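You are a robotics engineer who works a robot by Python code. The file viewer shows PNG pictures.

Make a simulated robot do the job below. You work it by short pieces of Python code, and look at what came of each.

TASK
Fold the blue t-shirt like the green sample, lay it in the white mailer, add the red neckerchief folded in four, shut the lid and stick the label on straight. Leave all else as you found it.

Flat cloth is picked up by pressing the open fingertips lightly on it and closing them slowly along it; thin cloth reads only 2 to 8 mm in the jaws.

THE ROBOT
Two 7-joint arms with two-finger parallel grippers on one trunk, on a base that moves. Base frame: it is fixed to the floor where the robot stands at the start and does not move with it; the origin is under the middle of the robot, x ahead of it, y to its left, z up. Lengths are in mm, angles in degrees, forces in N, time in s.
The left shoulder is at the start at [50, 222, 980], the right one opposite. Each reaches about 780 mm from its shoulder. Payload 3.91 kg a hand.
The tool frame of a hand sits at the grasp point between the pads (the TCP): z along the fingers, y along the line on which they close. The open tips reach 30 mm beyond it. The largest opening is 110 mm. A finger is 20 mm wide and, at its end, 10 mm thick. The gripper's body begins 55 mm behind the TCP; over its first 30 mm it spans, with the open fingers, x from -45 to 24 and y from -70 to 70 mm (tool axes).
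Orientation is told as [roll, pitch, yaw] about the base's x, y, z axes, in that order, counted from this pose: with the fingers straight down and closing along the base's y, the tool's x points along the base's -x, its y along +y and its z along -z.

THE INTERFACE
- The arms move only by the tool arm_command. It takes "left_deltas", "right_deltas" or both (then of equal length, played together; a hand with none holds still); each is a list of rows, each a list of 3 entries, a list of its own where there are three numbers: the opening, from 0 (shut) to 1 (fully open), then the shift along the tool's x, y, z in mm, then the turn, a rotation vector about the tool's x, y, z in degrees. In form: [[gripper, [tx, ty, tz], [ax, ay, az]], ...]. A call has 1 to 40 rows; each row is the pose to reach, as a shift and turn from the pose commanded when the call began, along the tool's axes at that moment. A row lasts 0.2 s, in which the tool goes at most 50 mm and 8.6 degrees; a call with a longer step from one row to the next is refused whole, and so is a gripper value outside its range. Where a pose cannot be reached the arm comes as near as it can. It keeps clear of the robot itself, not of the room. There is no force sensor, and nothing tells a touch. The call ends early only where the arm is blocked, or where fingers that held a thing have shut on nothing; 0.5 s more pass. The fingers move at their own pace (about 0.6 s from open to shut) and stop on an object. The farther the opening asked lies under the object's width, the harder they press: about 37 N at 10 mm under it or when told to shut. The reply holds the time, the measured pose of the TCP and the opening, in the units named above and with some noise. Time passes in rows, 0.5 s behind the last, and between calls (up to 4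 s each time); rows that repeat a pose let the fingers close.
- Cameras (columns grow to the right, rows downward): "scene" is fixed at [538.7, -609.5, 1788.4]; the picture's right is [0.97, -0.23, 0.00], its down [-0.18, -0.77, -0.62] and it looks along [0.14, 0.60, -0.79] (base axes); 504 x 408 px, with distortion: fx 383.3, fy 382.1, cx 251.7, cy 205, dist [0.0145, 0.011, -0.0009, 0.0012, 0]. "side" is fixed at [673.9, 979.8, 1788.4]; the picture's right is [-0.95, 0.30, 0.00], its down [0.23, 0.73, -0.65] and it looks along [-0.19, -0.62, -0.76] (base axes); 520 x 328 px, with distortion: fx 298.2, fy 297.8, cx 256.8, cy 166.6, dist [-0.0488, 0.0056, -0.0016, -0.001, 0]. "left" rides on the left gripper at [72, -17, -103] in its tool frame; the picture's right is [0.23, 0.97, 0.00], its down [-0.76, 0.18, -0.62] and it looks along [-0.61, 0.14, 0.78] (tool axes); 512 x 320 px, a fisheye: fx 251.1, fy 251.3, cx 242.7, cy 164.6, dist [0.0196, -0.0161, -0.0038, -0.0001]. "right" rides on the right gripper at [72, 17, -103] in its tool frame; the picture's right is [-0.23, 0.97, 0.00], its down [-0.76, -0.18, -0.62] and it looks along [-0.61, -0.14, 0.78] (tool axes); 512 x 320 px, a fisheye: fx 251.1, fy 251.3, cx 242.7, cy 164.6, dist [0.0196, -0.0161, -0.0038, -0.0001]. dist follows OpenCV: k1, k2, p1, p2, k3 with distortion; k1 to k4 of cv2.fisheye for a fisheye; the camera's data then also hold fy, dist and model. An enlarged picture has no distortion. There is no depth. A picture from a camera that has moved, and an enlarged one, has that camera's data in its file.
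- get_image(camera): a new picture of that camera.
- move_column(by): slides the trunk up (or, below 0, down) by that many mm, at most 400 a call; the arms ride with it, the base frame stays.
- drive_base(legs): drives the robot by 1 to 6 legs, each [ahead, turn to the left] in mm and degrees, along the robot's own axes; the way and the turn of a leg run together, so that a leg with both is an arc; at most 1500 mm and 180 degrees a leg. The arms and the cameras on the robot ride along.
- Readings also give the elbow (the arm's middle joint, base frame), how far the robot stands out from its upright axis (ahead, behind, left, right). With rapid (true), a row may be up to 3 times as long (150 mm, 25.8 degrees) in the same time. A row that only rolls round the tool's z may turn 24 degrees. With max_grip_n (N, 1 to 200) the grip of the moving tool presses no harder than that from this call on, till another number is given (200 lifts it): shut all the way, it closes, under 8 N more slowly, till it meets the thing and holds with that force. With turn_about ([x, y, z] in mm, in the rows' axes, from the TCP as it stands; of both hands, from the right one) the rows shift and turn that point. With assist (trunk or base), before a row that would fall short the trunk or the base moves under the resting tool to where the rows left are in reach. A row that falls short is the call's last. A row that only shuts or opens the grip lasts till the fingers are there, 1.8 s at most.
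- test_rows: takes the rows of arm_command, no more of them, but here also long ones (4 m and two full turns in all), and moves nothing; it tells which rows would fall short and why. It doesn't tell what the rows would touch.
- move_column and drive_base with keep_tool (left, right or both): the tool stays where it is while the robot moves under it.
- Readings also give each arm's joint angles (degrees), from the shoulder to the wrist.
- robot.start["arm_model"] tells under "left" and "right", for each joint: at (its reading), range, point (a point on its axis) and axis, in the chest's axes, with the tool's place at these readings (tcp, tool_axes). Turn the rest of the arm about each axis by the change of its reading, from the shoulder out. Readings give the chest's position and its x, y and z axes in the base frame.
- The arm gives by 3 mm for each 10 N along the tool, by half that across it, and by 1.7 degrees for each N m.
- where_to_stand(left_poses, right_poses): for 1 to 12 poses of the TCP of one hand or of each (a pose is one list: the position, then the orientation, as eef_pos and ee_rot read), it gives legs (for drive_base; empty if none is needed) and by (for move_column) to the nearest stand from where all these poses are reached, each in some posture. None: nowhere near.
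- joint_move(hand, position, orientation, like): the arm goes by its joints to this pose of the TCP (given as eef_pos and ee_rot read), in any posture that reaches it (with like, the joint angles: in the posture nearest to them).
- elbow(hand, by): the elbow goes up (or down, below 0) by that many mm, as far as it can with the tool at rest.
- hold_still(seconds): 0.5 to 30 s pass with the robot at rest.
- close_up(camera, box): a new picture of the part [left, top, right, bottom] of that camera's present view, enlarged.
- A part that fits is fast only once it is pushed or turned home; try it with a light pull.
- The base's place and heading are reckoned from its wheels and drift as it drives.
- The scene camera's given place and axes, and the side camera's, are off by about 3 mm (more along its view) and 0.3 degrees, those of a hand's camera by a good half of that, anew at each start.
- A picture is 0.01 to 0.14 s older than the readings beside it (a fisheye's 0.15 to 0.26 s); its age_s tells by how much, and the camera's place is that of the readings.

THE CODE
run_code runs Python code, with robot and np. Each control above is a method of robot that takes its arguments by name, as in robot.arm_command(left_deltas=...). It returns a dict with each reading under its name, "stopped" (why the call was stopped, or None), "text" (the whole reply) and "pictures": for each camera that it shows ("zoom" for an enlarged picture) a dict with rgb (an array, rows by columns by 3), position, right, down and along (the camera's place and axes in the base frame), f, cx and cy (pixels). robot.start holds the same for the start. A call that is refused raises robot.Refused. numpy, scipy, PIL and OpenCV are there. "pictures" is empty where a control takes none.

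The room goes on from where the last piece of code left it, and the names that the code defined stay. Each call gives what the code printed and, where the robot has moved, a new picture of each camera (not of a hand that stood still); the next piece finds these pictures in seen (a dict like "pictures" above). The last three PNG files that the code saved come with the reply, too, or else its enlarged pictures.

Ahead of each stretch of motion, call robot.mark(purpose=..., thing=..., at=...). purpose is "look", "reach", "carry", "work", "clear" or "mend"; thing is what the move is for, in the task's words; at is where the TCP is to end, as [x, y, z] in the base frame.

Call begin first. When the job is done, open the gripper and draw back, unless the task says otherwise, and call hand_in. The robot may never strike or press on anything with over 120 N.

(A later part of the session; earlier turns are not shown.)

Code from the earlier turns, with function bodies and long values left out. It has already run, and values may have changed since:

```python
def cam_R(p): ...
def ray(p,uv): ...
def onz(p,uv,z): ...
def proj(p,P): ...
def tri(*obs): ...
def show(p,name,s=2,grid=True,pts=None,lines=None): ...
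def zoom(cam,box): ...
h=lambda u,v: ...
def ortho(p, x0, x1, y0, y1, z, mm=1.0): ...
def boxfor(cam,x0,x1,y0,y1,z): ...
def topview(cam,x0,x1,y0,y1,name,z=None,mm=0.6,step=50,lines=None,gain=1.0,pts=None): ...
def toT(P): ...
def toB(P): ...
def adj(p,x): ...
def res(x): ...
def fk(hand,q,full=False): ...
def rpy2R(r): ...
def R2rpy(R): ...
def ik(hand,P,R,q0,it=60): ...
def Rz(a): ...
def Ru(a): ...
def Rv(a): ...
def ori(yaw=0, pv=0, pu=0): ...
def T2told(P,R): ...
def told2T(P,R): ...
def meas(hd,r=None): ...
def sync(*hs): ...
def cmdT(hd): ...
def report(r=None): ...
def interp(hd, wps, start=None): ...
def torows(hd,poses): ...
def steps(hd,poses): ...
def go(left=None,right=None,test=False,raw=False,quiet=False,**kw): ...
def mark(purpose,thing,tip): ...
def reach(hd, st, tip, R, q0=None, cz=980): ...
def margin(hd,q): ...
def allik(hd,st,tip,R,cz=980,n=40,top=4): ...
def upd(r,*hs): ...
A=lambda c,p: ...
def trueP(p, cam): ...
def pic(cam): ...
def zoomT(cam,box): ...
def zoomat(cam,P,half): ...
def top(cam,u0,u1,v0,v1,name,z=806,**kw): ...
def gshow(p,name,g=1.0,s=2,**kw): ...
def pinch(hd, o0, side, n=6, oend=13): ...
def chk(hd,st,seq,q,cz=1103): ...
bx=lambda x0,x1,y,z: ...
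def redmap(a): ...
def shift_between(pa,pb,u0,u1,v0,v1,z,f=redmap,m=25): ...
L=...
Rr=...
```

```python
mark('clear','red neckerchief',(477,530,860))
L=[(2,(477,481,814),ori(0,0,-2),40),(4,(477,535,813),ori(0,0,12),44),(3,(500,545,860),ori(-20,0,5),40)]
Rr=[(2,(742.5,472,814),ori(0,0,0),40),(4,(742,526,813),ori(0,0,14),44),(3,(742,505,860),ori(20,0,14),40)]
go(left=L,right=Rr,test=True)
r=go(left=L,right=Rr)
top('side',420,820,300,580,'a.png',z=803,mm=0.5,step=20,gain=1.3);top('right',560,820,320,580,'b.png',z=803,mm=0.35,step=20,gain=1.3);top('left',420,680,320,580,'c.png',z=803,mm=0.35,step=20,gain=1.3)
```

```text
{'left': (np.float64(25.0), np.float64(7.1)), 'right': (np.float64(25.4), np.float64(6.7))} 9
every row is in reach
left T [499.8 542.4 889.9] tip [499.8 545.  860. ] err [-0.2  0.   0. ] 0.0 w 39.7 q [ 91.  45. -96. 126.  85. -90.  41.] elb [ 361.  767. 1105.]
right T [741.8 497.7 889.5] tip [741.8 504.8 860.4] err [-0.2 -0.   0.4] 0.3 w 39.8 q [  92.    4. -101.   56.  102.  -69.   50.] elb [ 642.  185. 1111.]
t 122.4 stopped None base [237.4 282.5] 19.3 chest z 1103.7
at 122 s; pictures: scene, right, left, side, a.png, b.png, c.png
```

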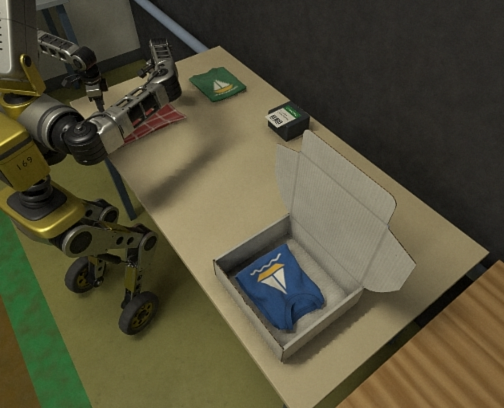

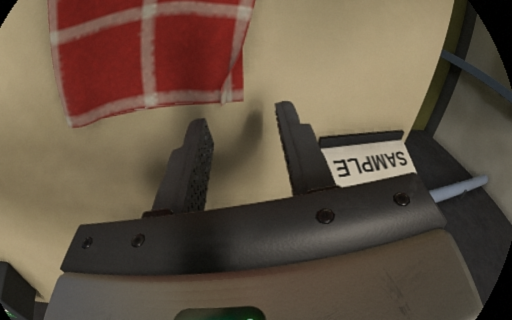

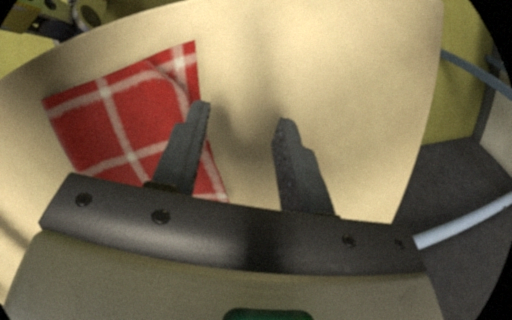

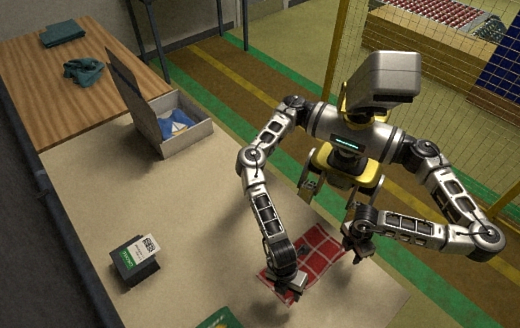

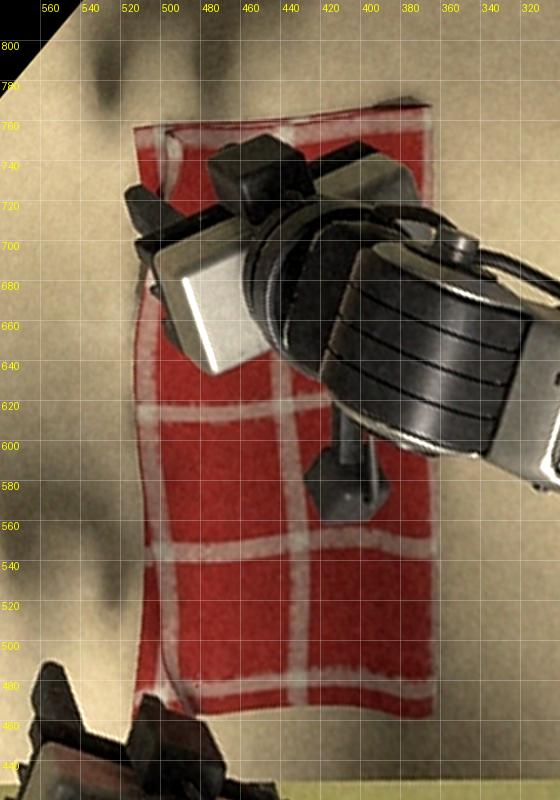

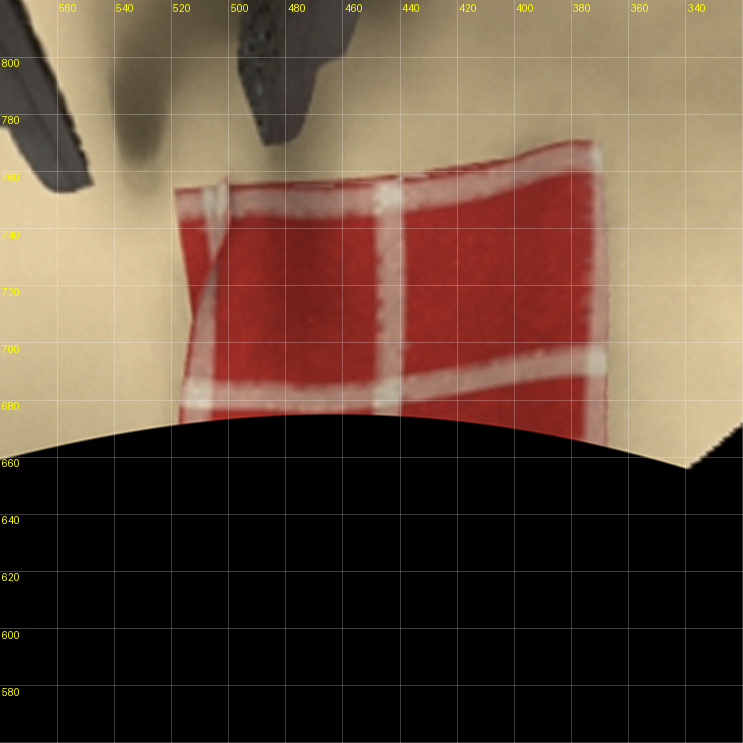

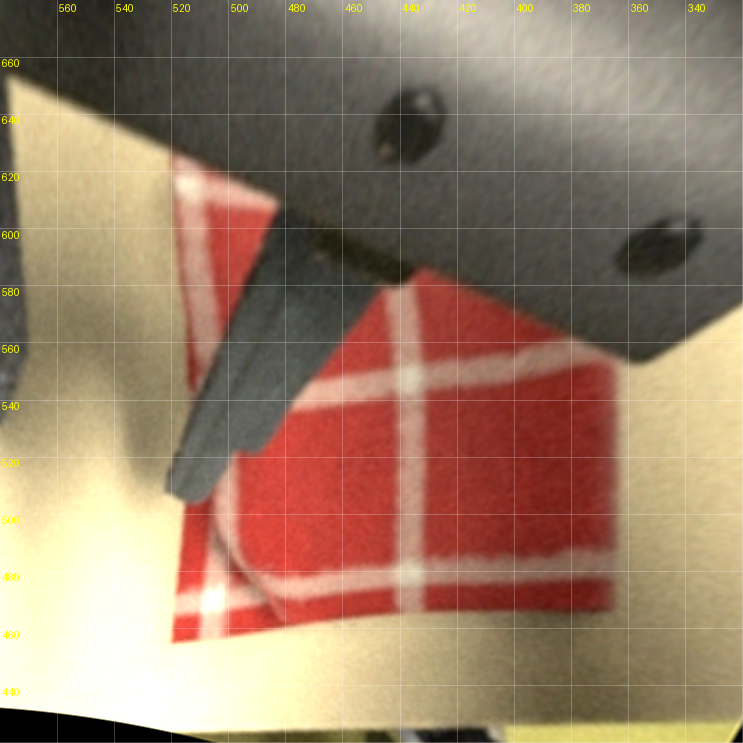

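```python
mark('reach','red neckerchief',(732,492,803))
L=[(5,(620,535,862),ori(-58,0,-5),36),(5,(730,494,828),ori(-90,0,-13),36),(3,(732,492,802.6),None,36)]
Rr=[(5,(743,410,855),ori(58,0,13),36),(5,(743,384,826),ori(90,0,13),36),(3,(743,384,802.6),None,36)]
go(left=L,right=Rr,test=True)
r=go(left=L,right=Rr)
mark('work','red neckerchief',(716,492,803))
r=go(left=pinch('left',36,-1),right=pinch('right',36,1),raw=True)
gshow(zoomat('left',[716,492,806],70),'a.png',1.4);gshow(zoomat('right',[727,384,806],70),'b.png',1.4)
```

```text
{'left': (np.float64(30.7), np.float64(7.8)), 'right': (np.float64(25.1), np.float64(7.6))} 13
every row is in reach
left T [732.1 498.6 833.5] tip [732.2 491.9 804.3] err [ 0.1 -0.1  1.7] 0.3 w 33.8 q [ 80.  11. -89.  54.  95. -78. -68.] elb [ 478.  638. 1054.]
right T [742.9 377.4 833.1] tip [742.9 384.2 803.9] err [-0.1  0.2  1.3] 0.1 w 35.8 q [  88.   27. -104.   81.   94.  -63.  -17.] elb [ 657.   69. 1090.]
t 125.6 stopped None base [237.4 282.5] 19.3 chest z 1104.4
left T [716.4 498.4 833.5] tip [716.5 491.6 804.3] err [ 0.4 -0.4  1.7] 0.3 w 1.9 q [ 80.  15. -89.  62.  94. -78. -65.] elb [ 469.  655. 1053.]
right T [726.7 377.  833.1] tip [726.8 383.8 803.9] err [-0.3 -0.3  1.3] 0.3 w 0.0 q [  88.   28. -104.   86.   93.  -62.  -13.] elb [ 657.   62. 1092.]
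t 127.6 stopped None base [237.4 282.5] 19.3 chest z 1104.3
at 128 s; pictures: scene, right, left, side, a.png, b.png
```

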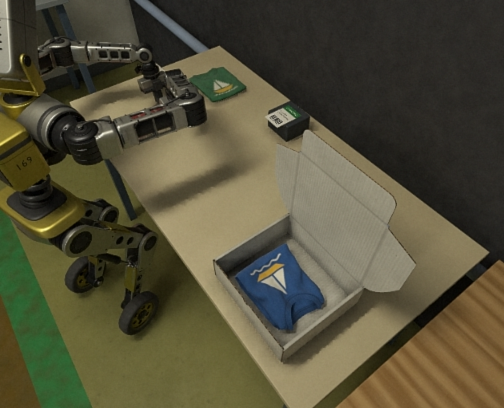

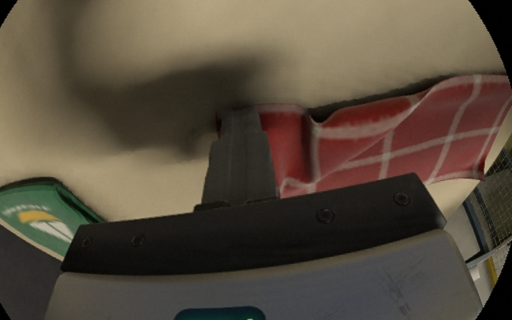

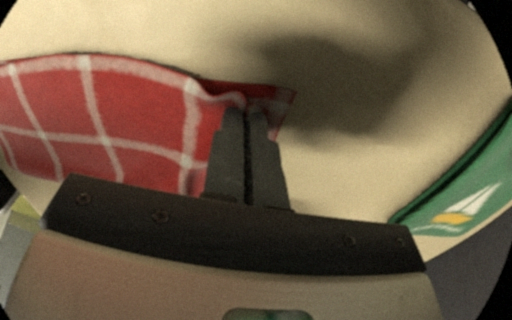

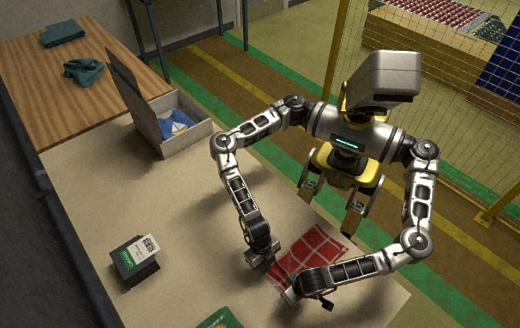

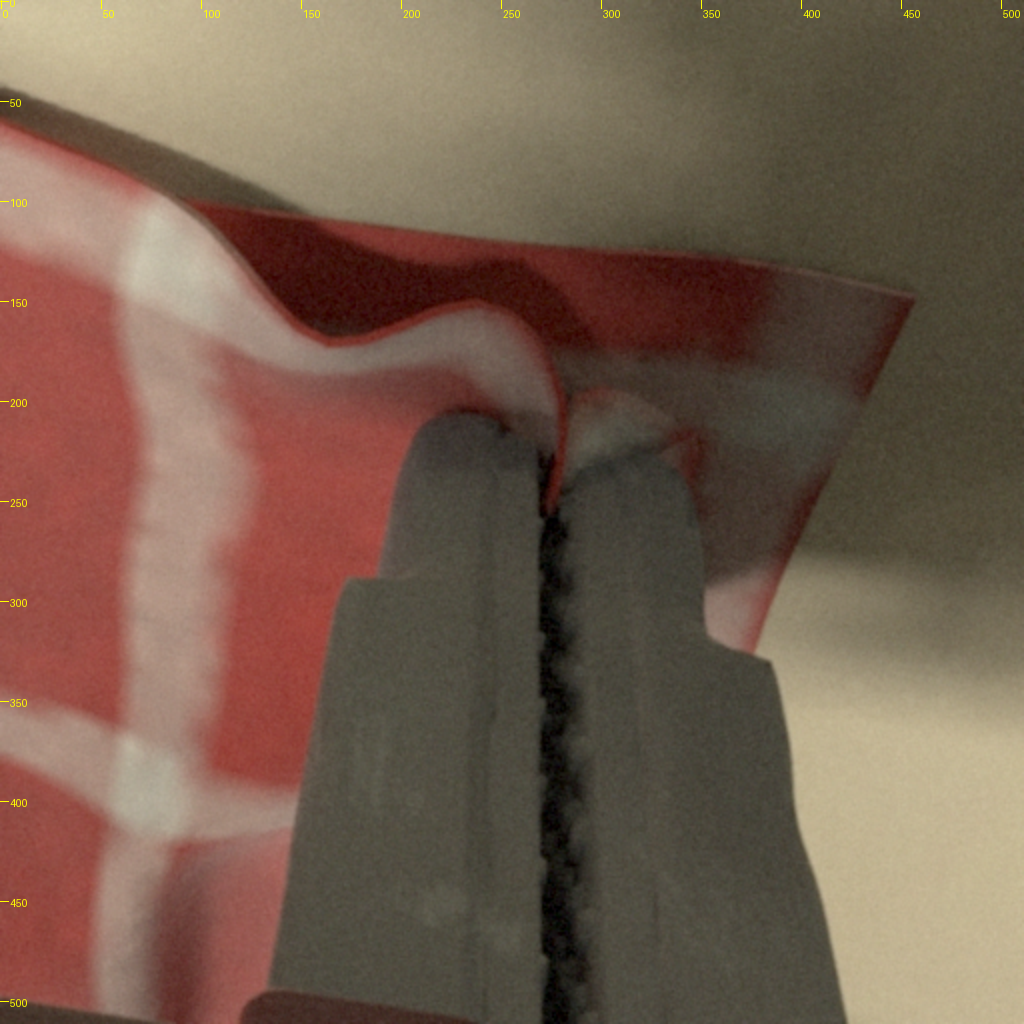

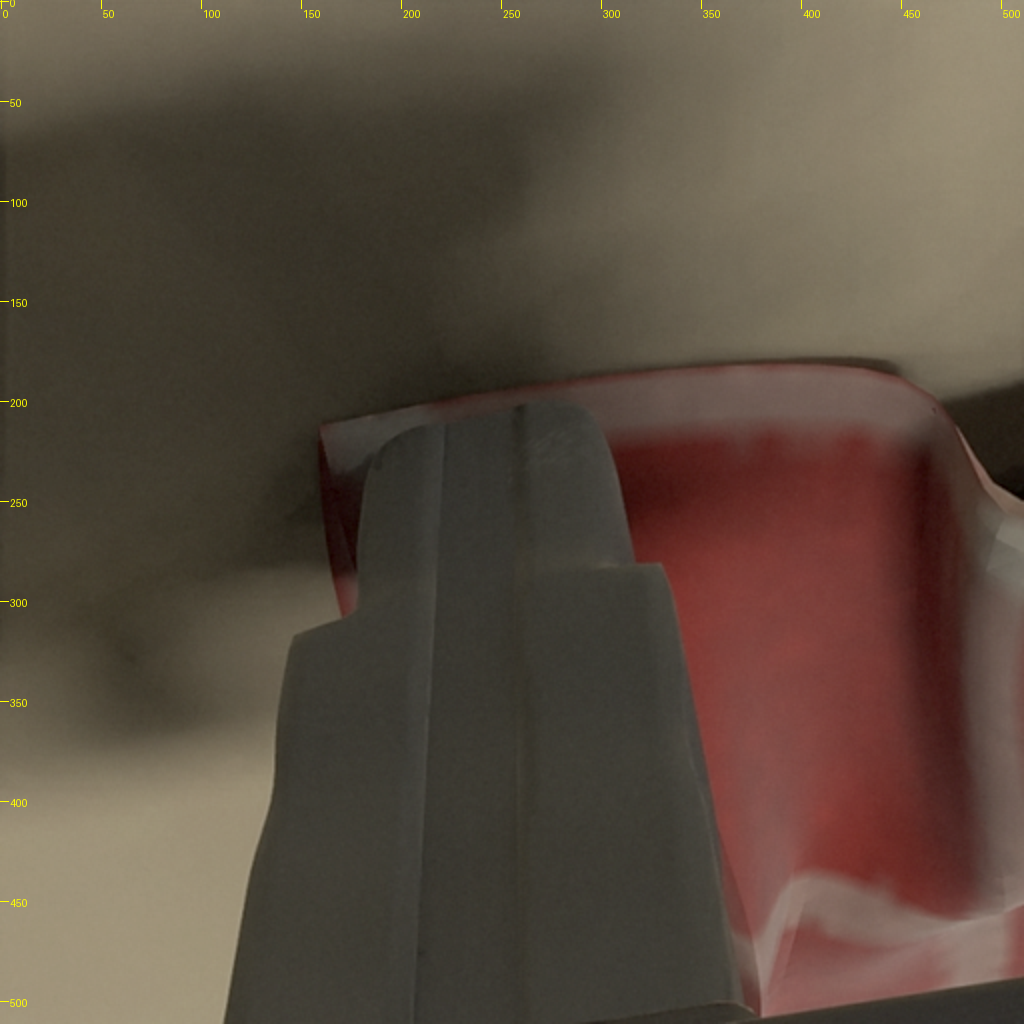

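```python
top('side',420,820,300,580,'a.png',z=803,mm=0.45,step=20,gain=1.3);top('right',500,800,320,520,'b.png',z=803,mm=0.35,step=20,gain=1.6);top('left',500,800,360,560,'c.png',z=803,mm=0.35,step=20,gain=1.3)
```

```text
at 128 s; pictures: a.png, b.png, c.png
```

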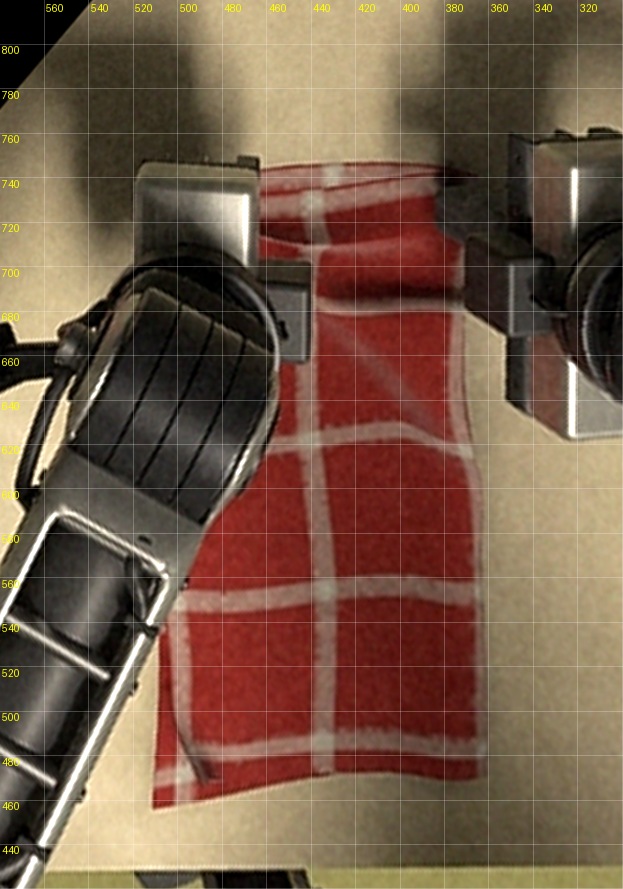

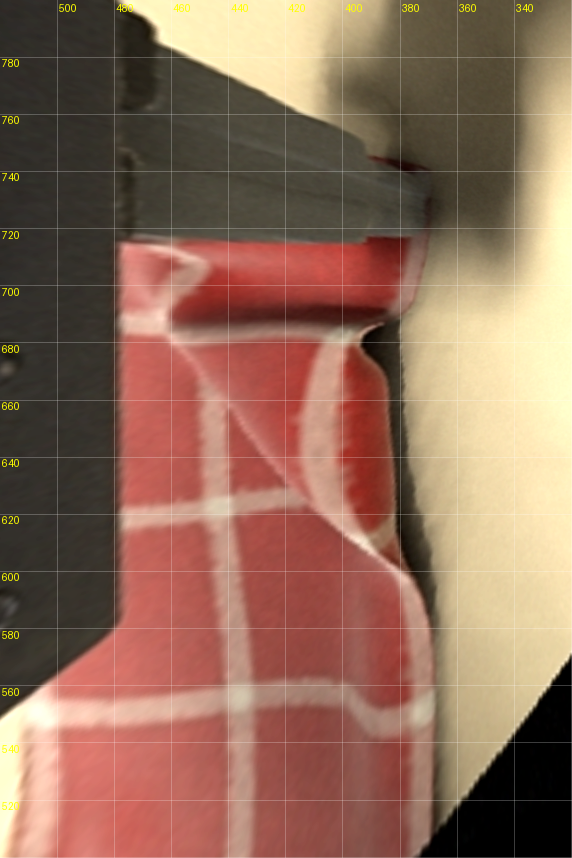

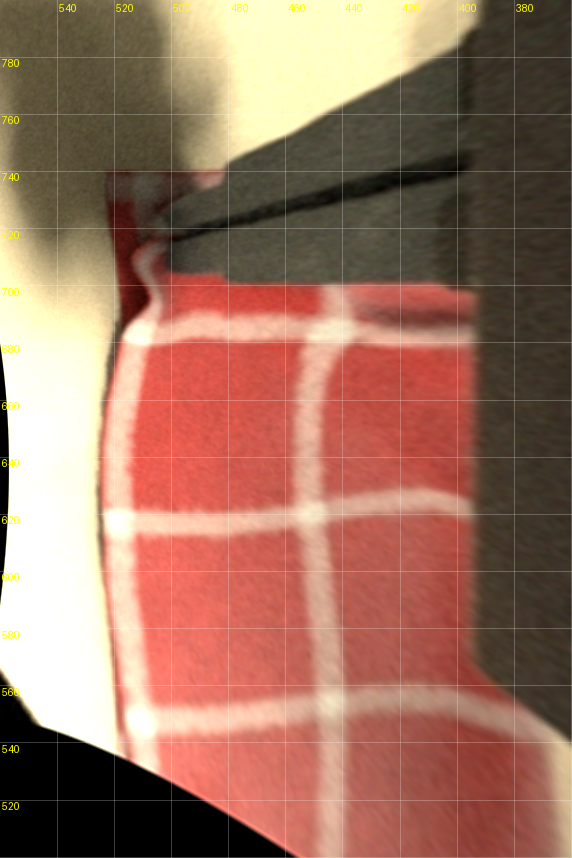

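```python
mark('mend','red neckerchief',(745,384,830))
L=[(4,(733,492,802.8),None,34),(3,(738,496,832),ori(-90,0,-6),40)]
Rr=[(4,(753,383,802.8),None,0),(3,(751,382,832),ori(90,0,6),40)]
go(left=L,right=Rr,test=True)
r=go(left=L,right=Rr)
top('side',420,820,300,580,'a.png',z=803,mm=0.45,step=20,gain=1.3);top('right',560,800,320,520,'b.png',z=803,mm=0.3,step=20,gain=1.6);top('left',560,800,360,560,'c.png',z=803,mm=0.3,step=20,gain=1.3)
```

```text
{'left': (np.float64(13.9), np.float64(2.3)), 'right': (np.float64(14.0), np.float64(2.3))} 7
every row is in reach
left T [737.9 499.  861.9] tip [737.8 495.7 832.1] err [-0.1 -0.2  0.1] 0.3 w 40.6 q [ 84.   8. -90.  54.  92. -83. -64.] elb [ 486.  626. 1074.]
right T [750.8 378.8 862. ] tip [750.7 381.9 832.2] err [-0.2 -0.1  0.2] 0.3 w 39.8 q [  92.   22. -104.   76.   98.  -72.  -17.] elb [ 659.   92. 1111.]
t 129.6 stopped None base [237.4 282.5] 19.3 chest z 1103.8
at 130 s; pictures: scene, right, left, side, a.png, b.png, c.png
```

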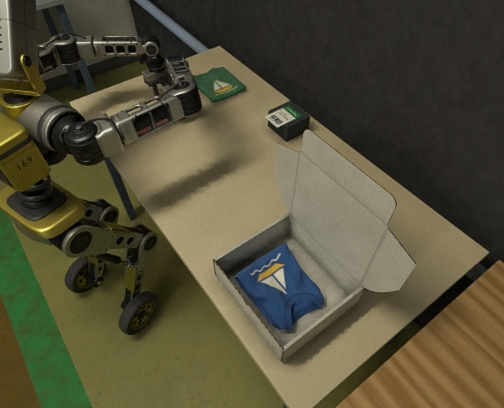

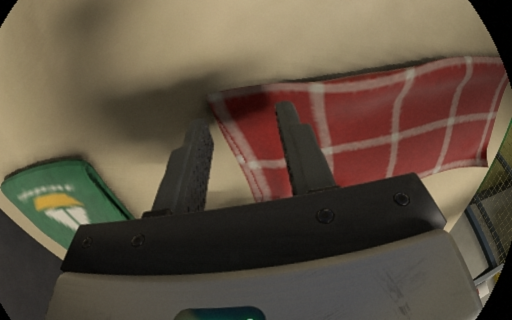

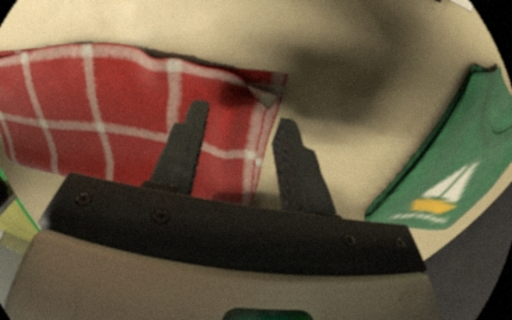

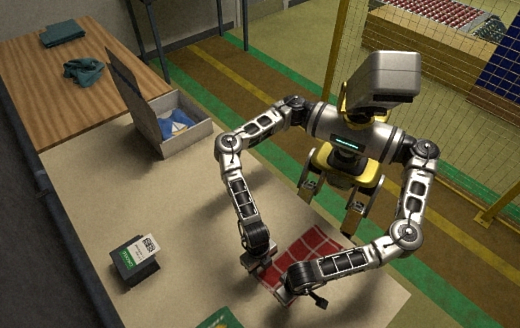

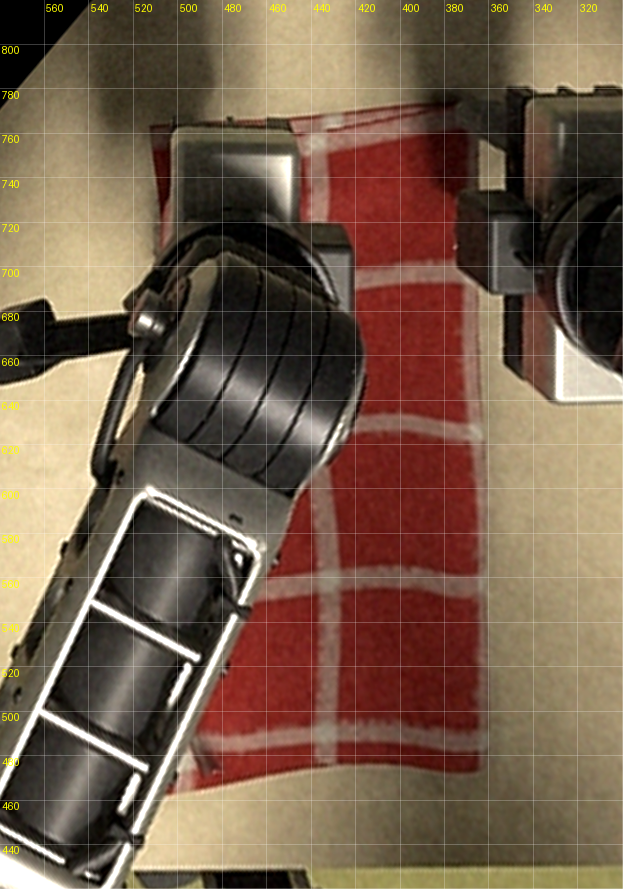

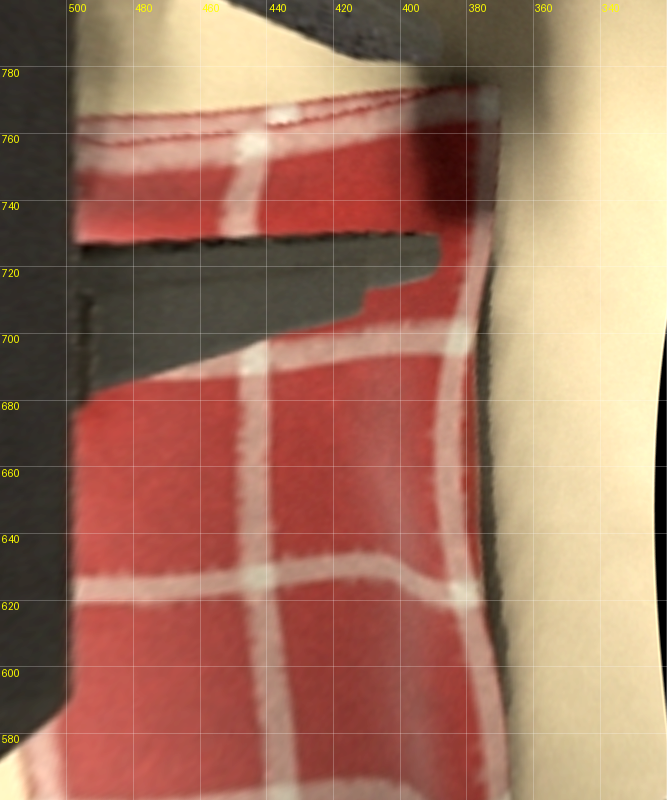

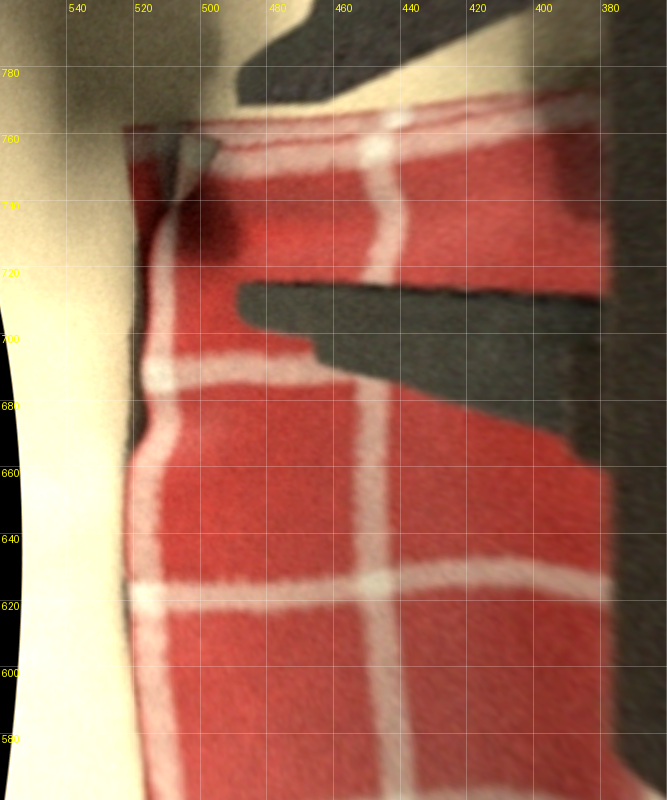

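```python
mark('mend','red neckerchief',(745,494,800))
L=[(3,(745,494,812),ori(-90,-2,-2),44),(2,(745,494,799.3),None,44)]
Rr=[(3,(754.5,387,812),ori(90,-2,2),44),(2,(754.5,387,799.3),None,44)]
go(left=L,right=Rr,test=True)
r=go(left=L,right=Rr)
gshow(zoomat('left',[745,494,803],70),'a.png',1.6);gshow(zoomat('right',[754,387,803],70),'b.png',1.8)
```

```text
{'left': (np.float64(7.9), np.float64(1.5)), 'right': (np.float64(7.7), np.float64(1.5))} 5
every row is in reach
left T [745.7 494.8 831.4] tip [744.8 493.9 801.4] err [-0.4 -0.2  2.1] 0.3 w 43.5 q [ 82.   2. -93.  44.  89. -83. -67.] elb [ 496.  593. 1061.]
right T [755.1 386.  831.5] tip [754.1 387.  801.5] err [-0.4  0.   2.2] 0.2 w 42.9 q [  89.   16. -105.   67.   98.  -74.  -21.] elb [ 657.  121. 1092.]
t 131.0 stopped None base [237.4 282.4] 19.3 chest z 1104.0
at 131 s; pictures: scene, right, left, side, a.png, b.png
```

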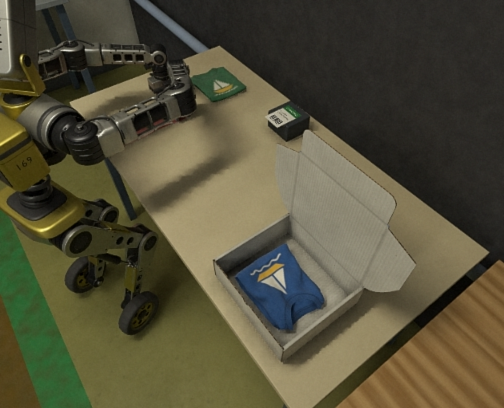

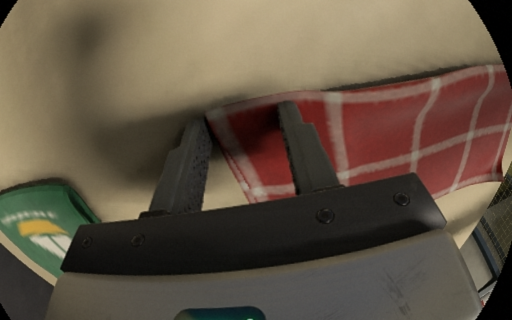

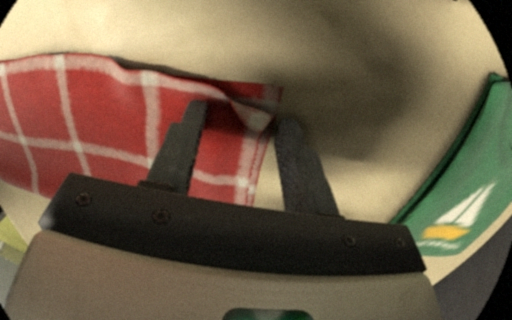

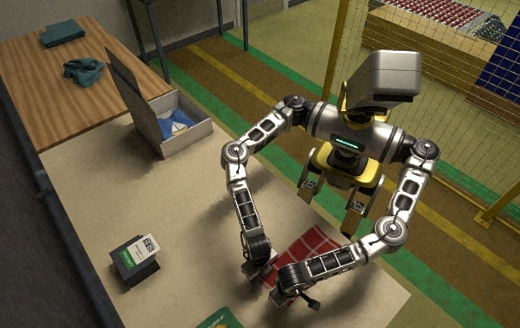

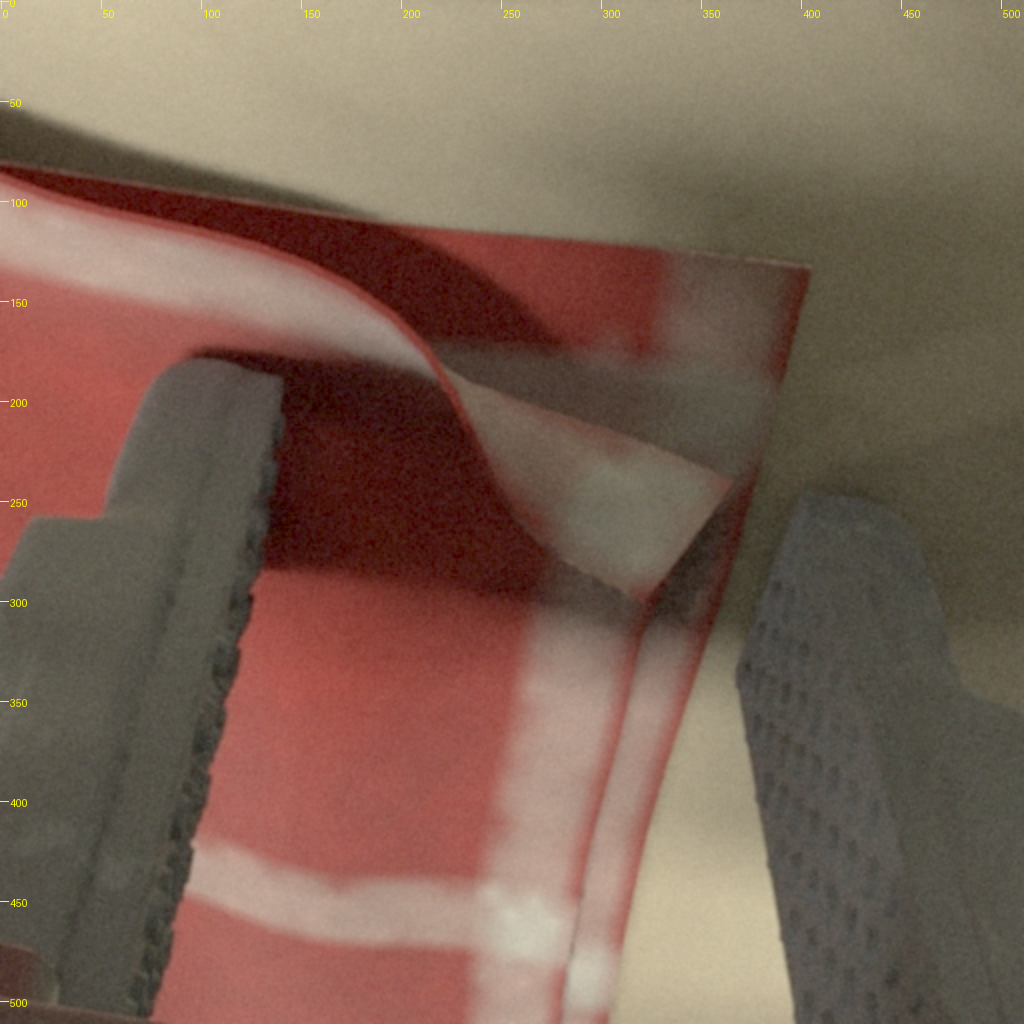

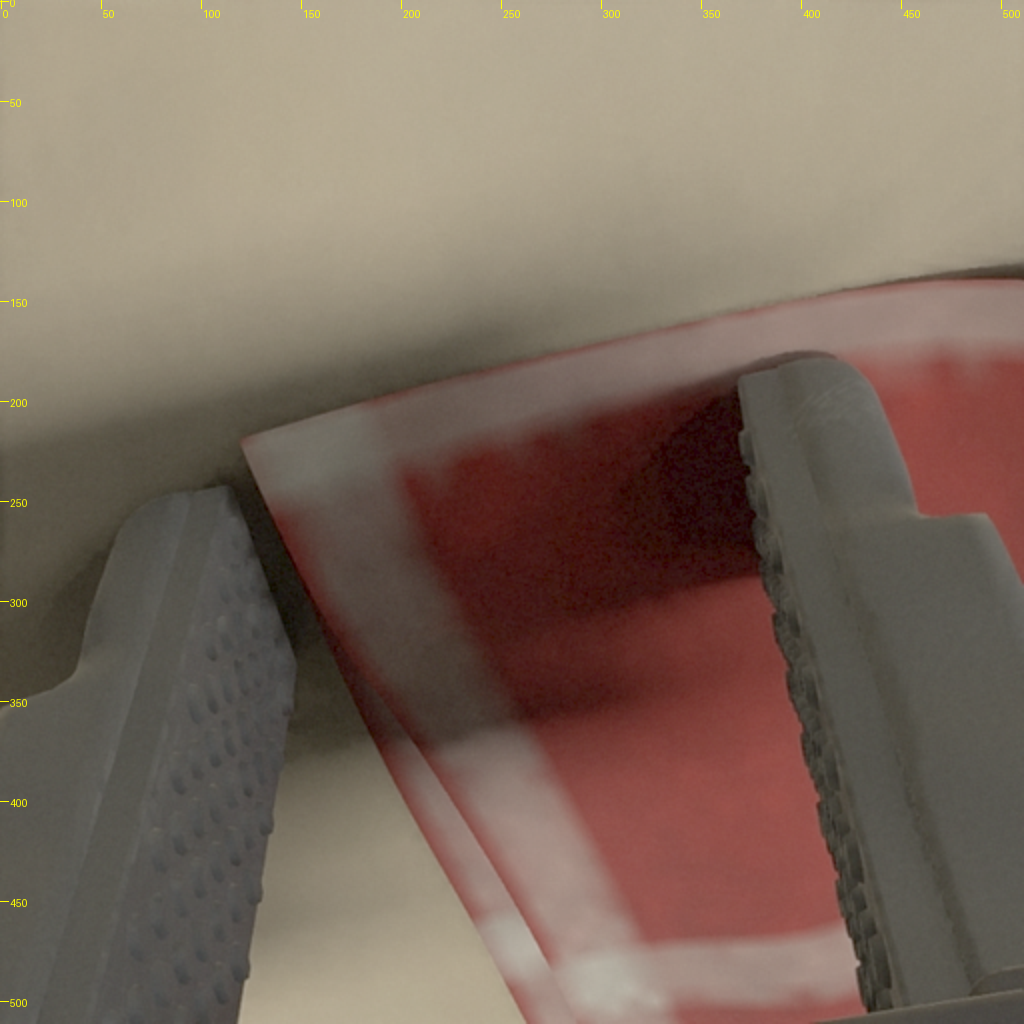

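```python
mark('work','red neckerchief',(725,494,800))
pl_=pinch('left',44,-1,n=8);pr__=pinch('right',44,1,n=8)
r=go(left=pl_[:5],right=pr__[:5],raw=True)
gshow(zoomat('left',[735,494,803],70),'a.png',1.6);gshow(zoomat('right',[744,387,803],70),'b.png',1.8)
```

```text
left T [736.6 494.7 831.7] tip [735.6 493.9 801.7] err [ 0.2 -0.3  2.1] 0.4 w 22.1 q [ 83.   4. -95.  50.  90. -82. -64.] elb [ 493.  607. 1065.]
right T [746.2 386.1 831.4] tip [745.3 387.2 801.4] err [0.3 0.2 1.8] 0.2 w 25.1 q [  89.   17. -105.   70.   97.  -74.  -18.] elb [ 657.  117. 1093.]
t 132.2 stopped None base [237.4 282.5] 19.3 chest z 1103.6
at 132 s; pictures: scene, right, left, side, a.png, b.png
```

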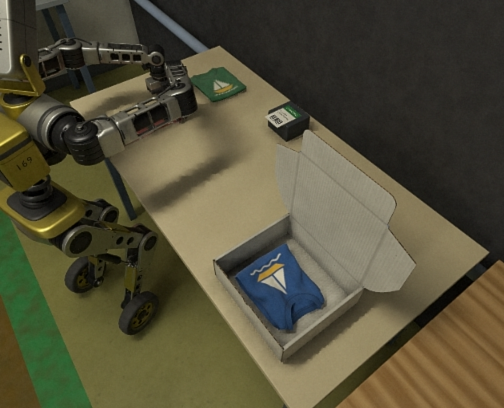

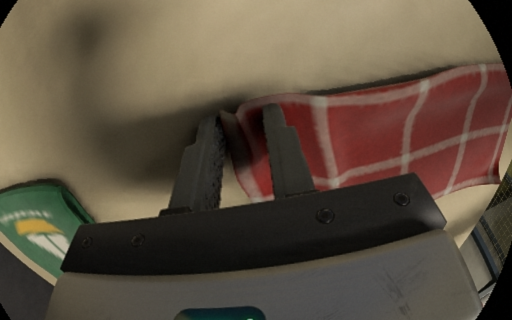

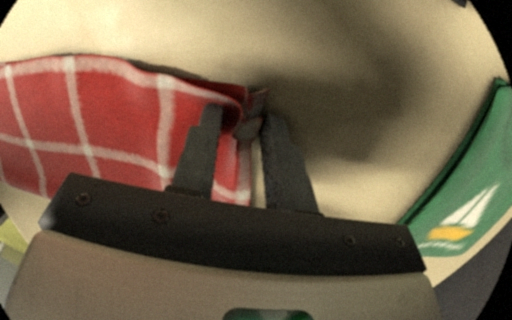

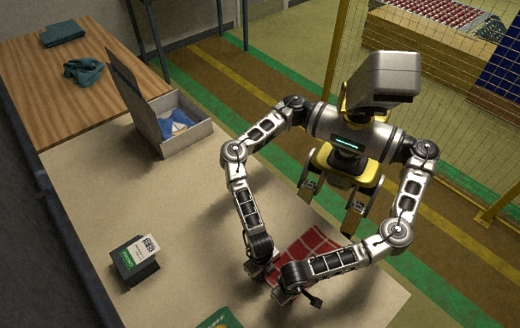

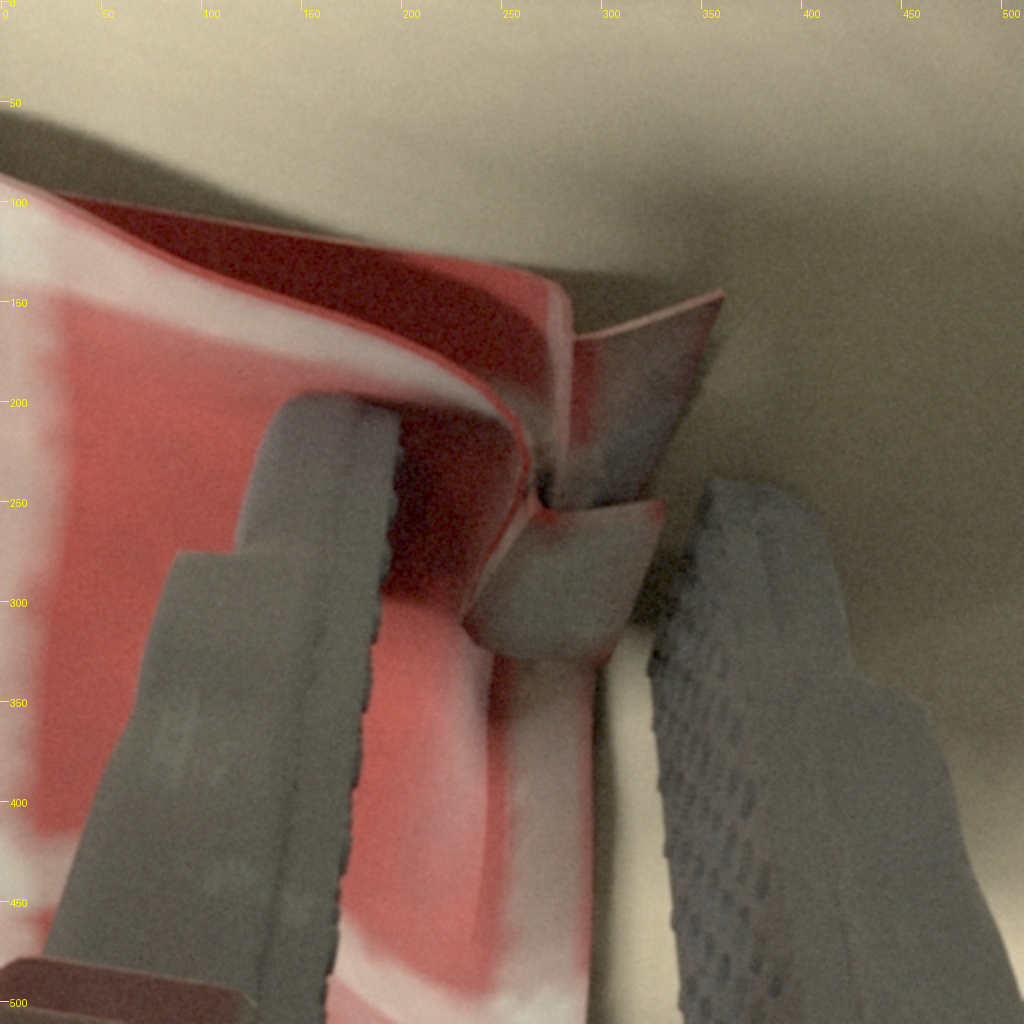

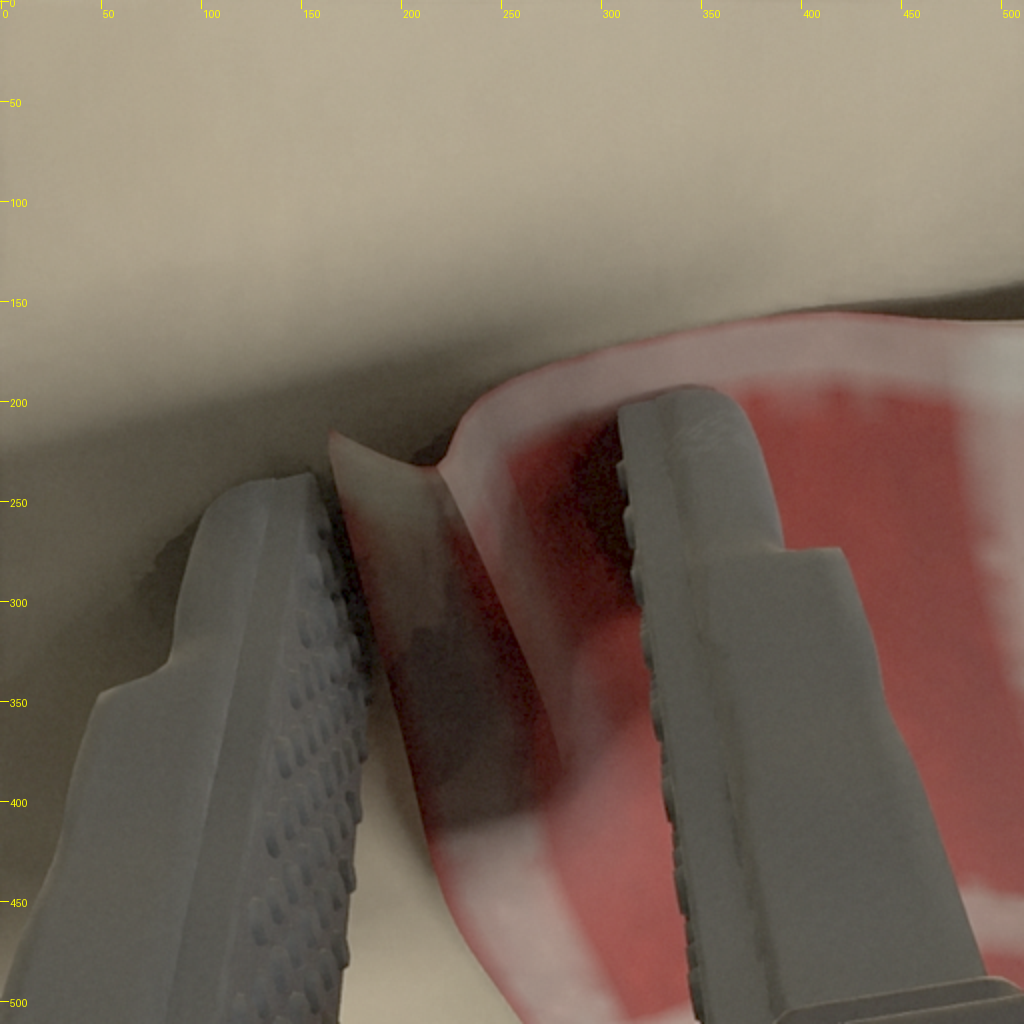

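```python
r=go(left=pl_[5:],right=pr__[5:],raw=True)
gshow(zoomat('left',[725,494,806],70),'a.png',1.6);gshow(zoomat('right',[734,387,806],70),'b.png',1.8)
top('side',420,820,300,580,'c.png',z=802,mm=0.45,step=20,gain=1.3)
```

```text
left T [726.7 494.1 832. ] tip [725.8 493.1 802. ] err [ 0.7 -1.   2. ] 0.4 w 8.3 q [ 83.   7. -95.  55.  90. -82. -62.] elb [ 488.  618. 1066.]
right T [735.1 386.7 831.6] tip [734.1 387.7 801.6] err [-0.4  0.8  1.6] 0.2 w 4.3 q [  90.   18. -106.   73.   97.  -73.  -16.] elb [ 657.  115. 1098.]
t 133.5 stopped None base [237.4 282.5] 19.3 chest z 1104.9
at 134 s; pictures: scene, right, left, side, a.png, b.png, c.png
```

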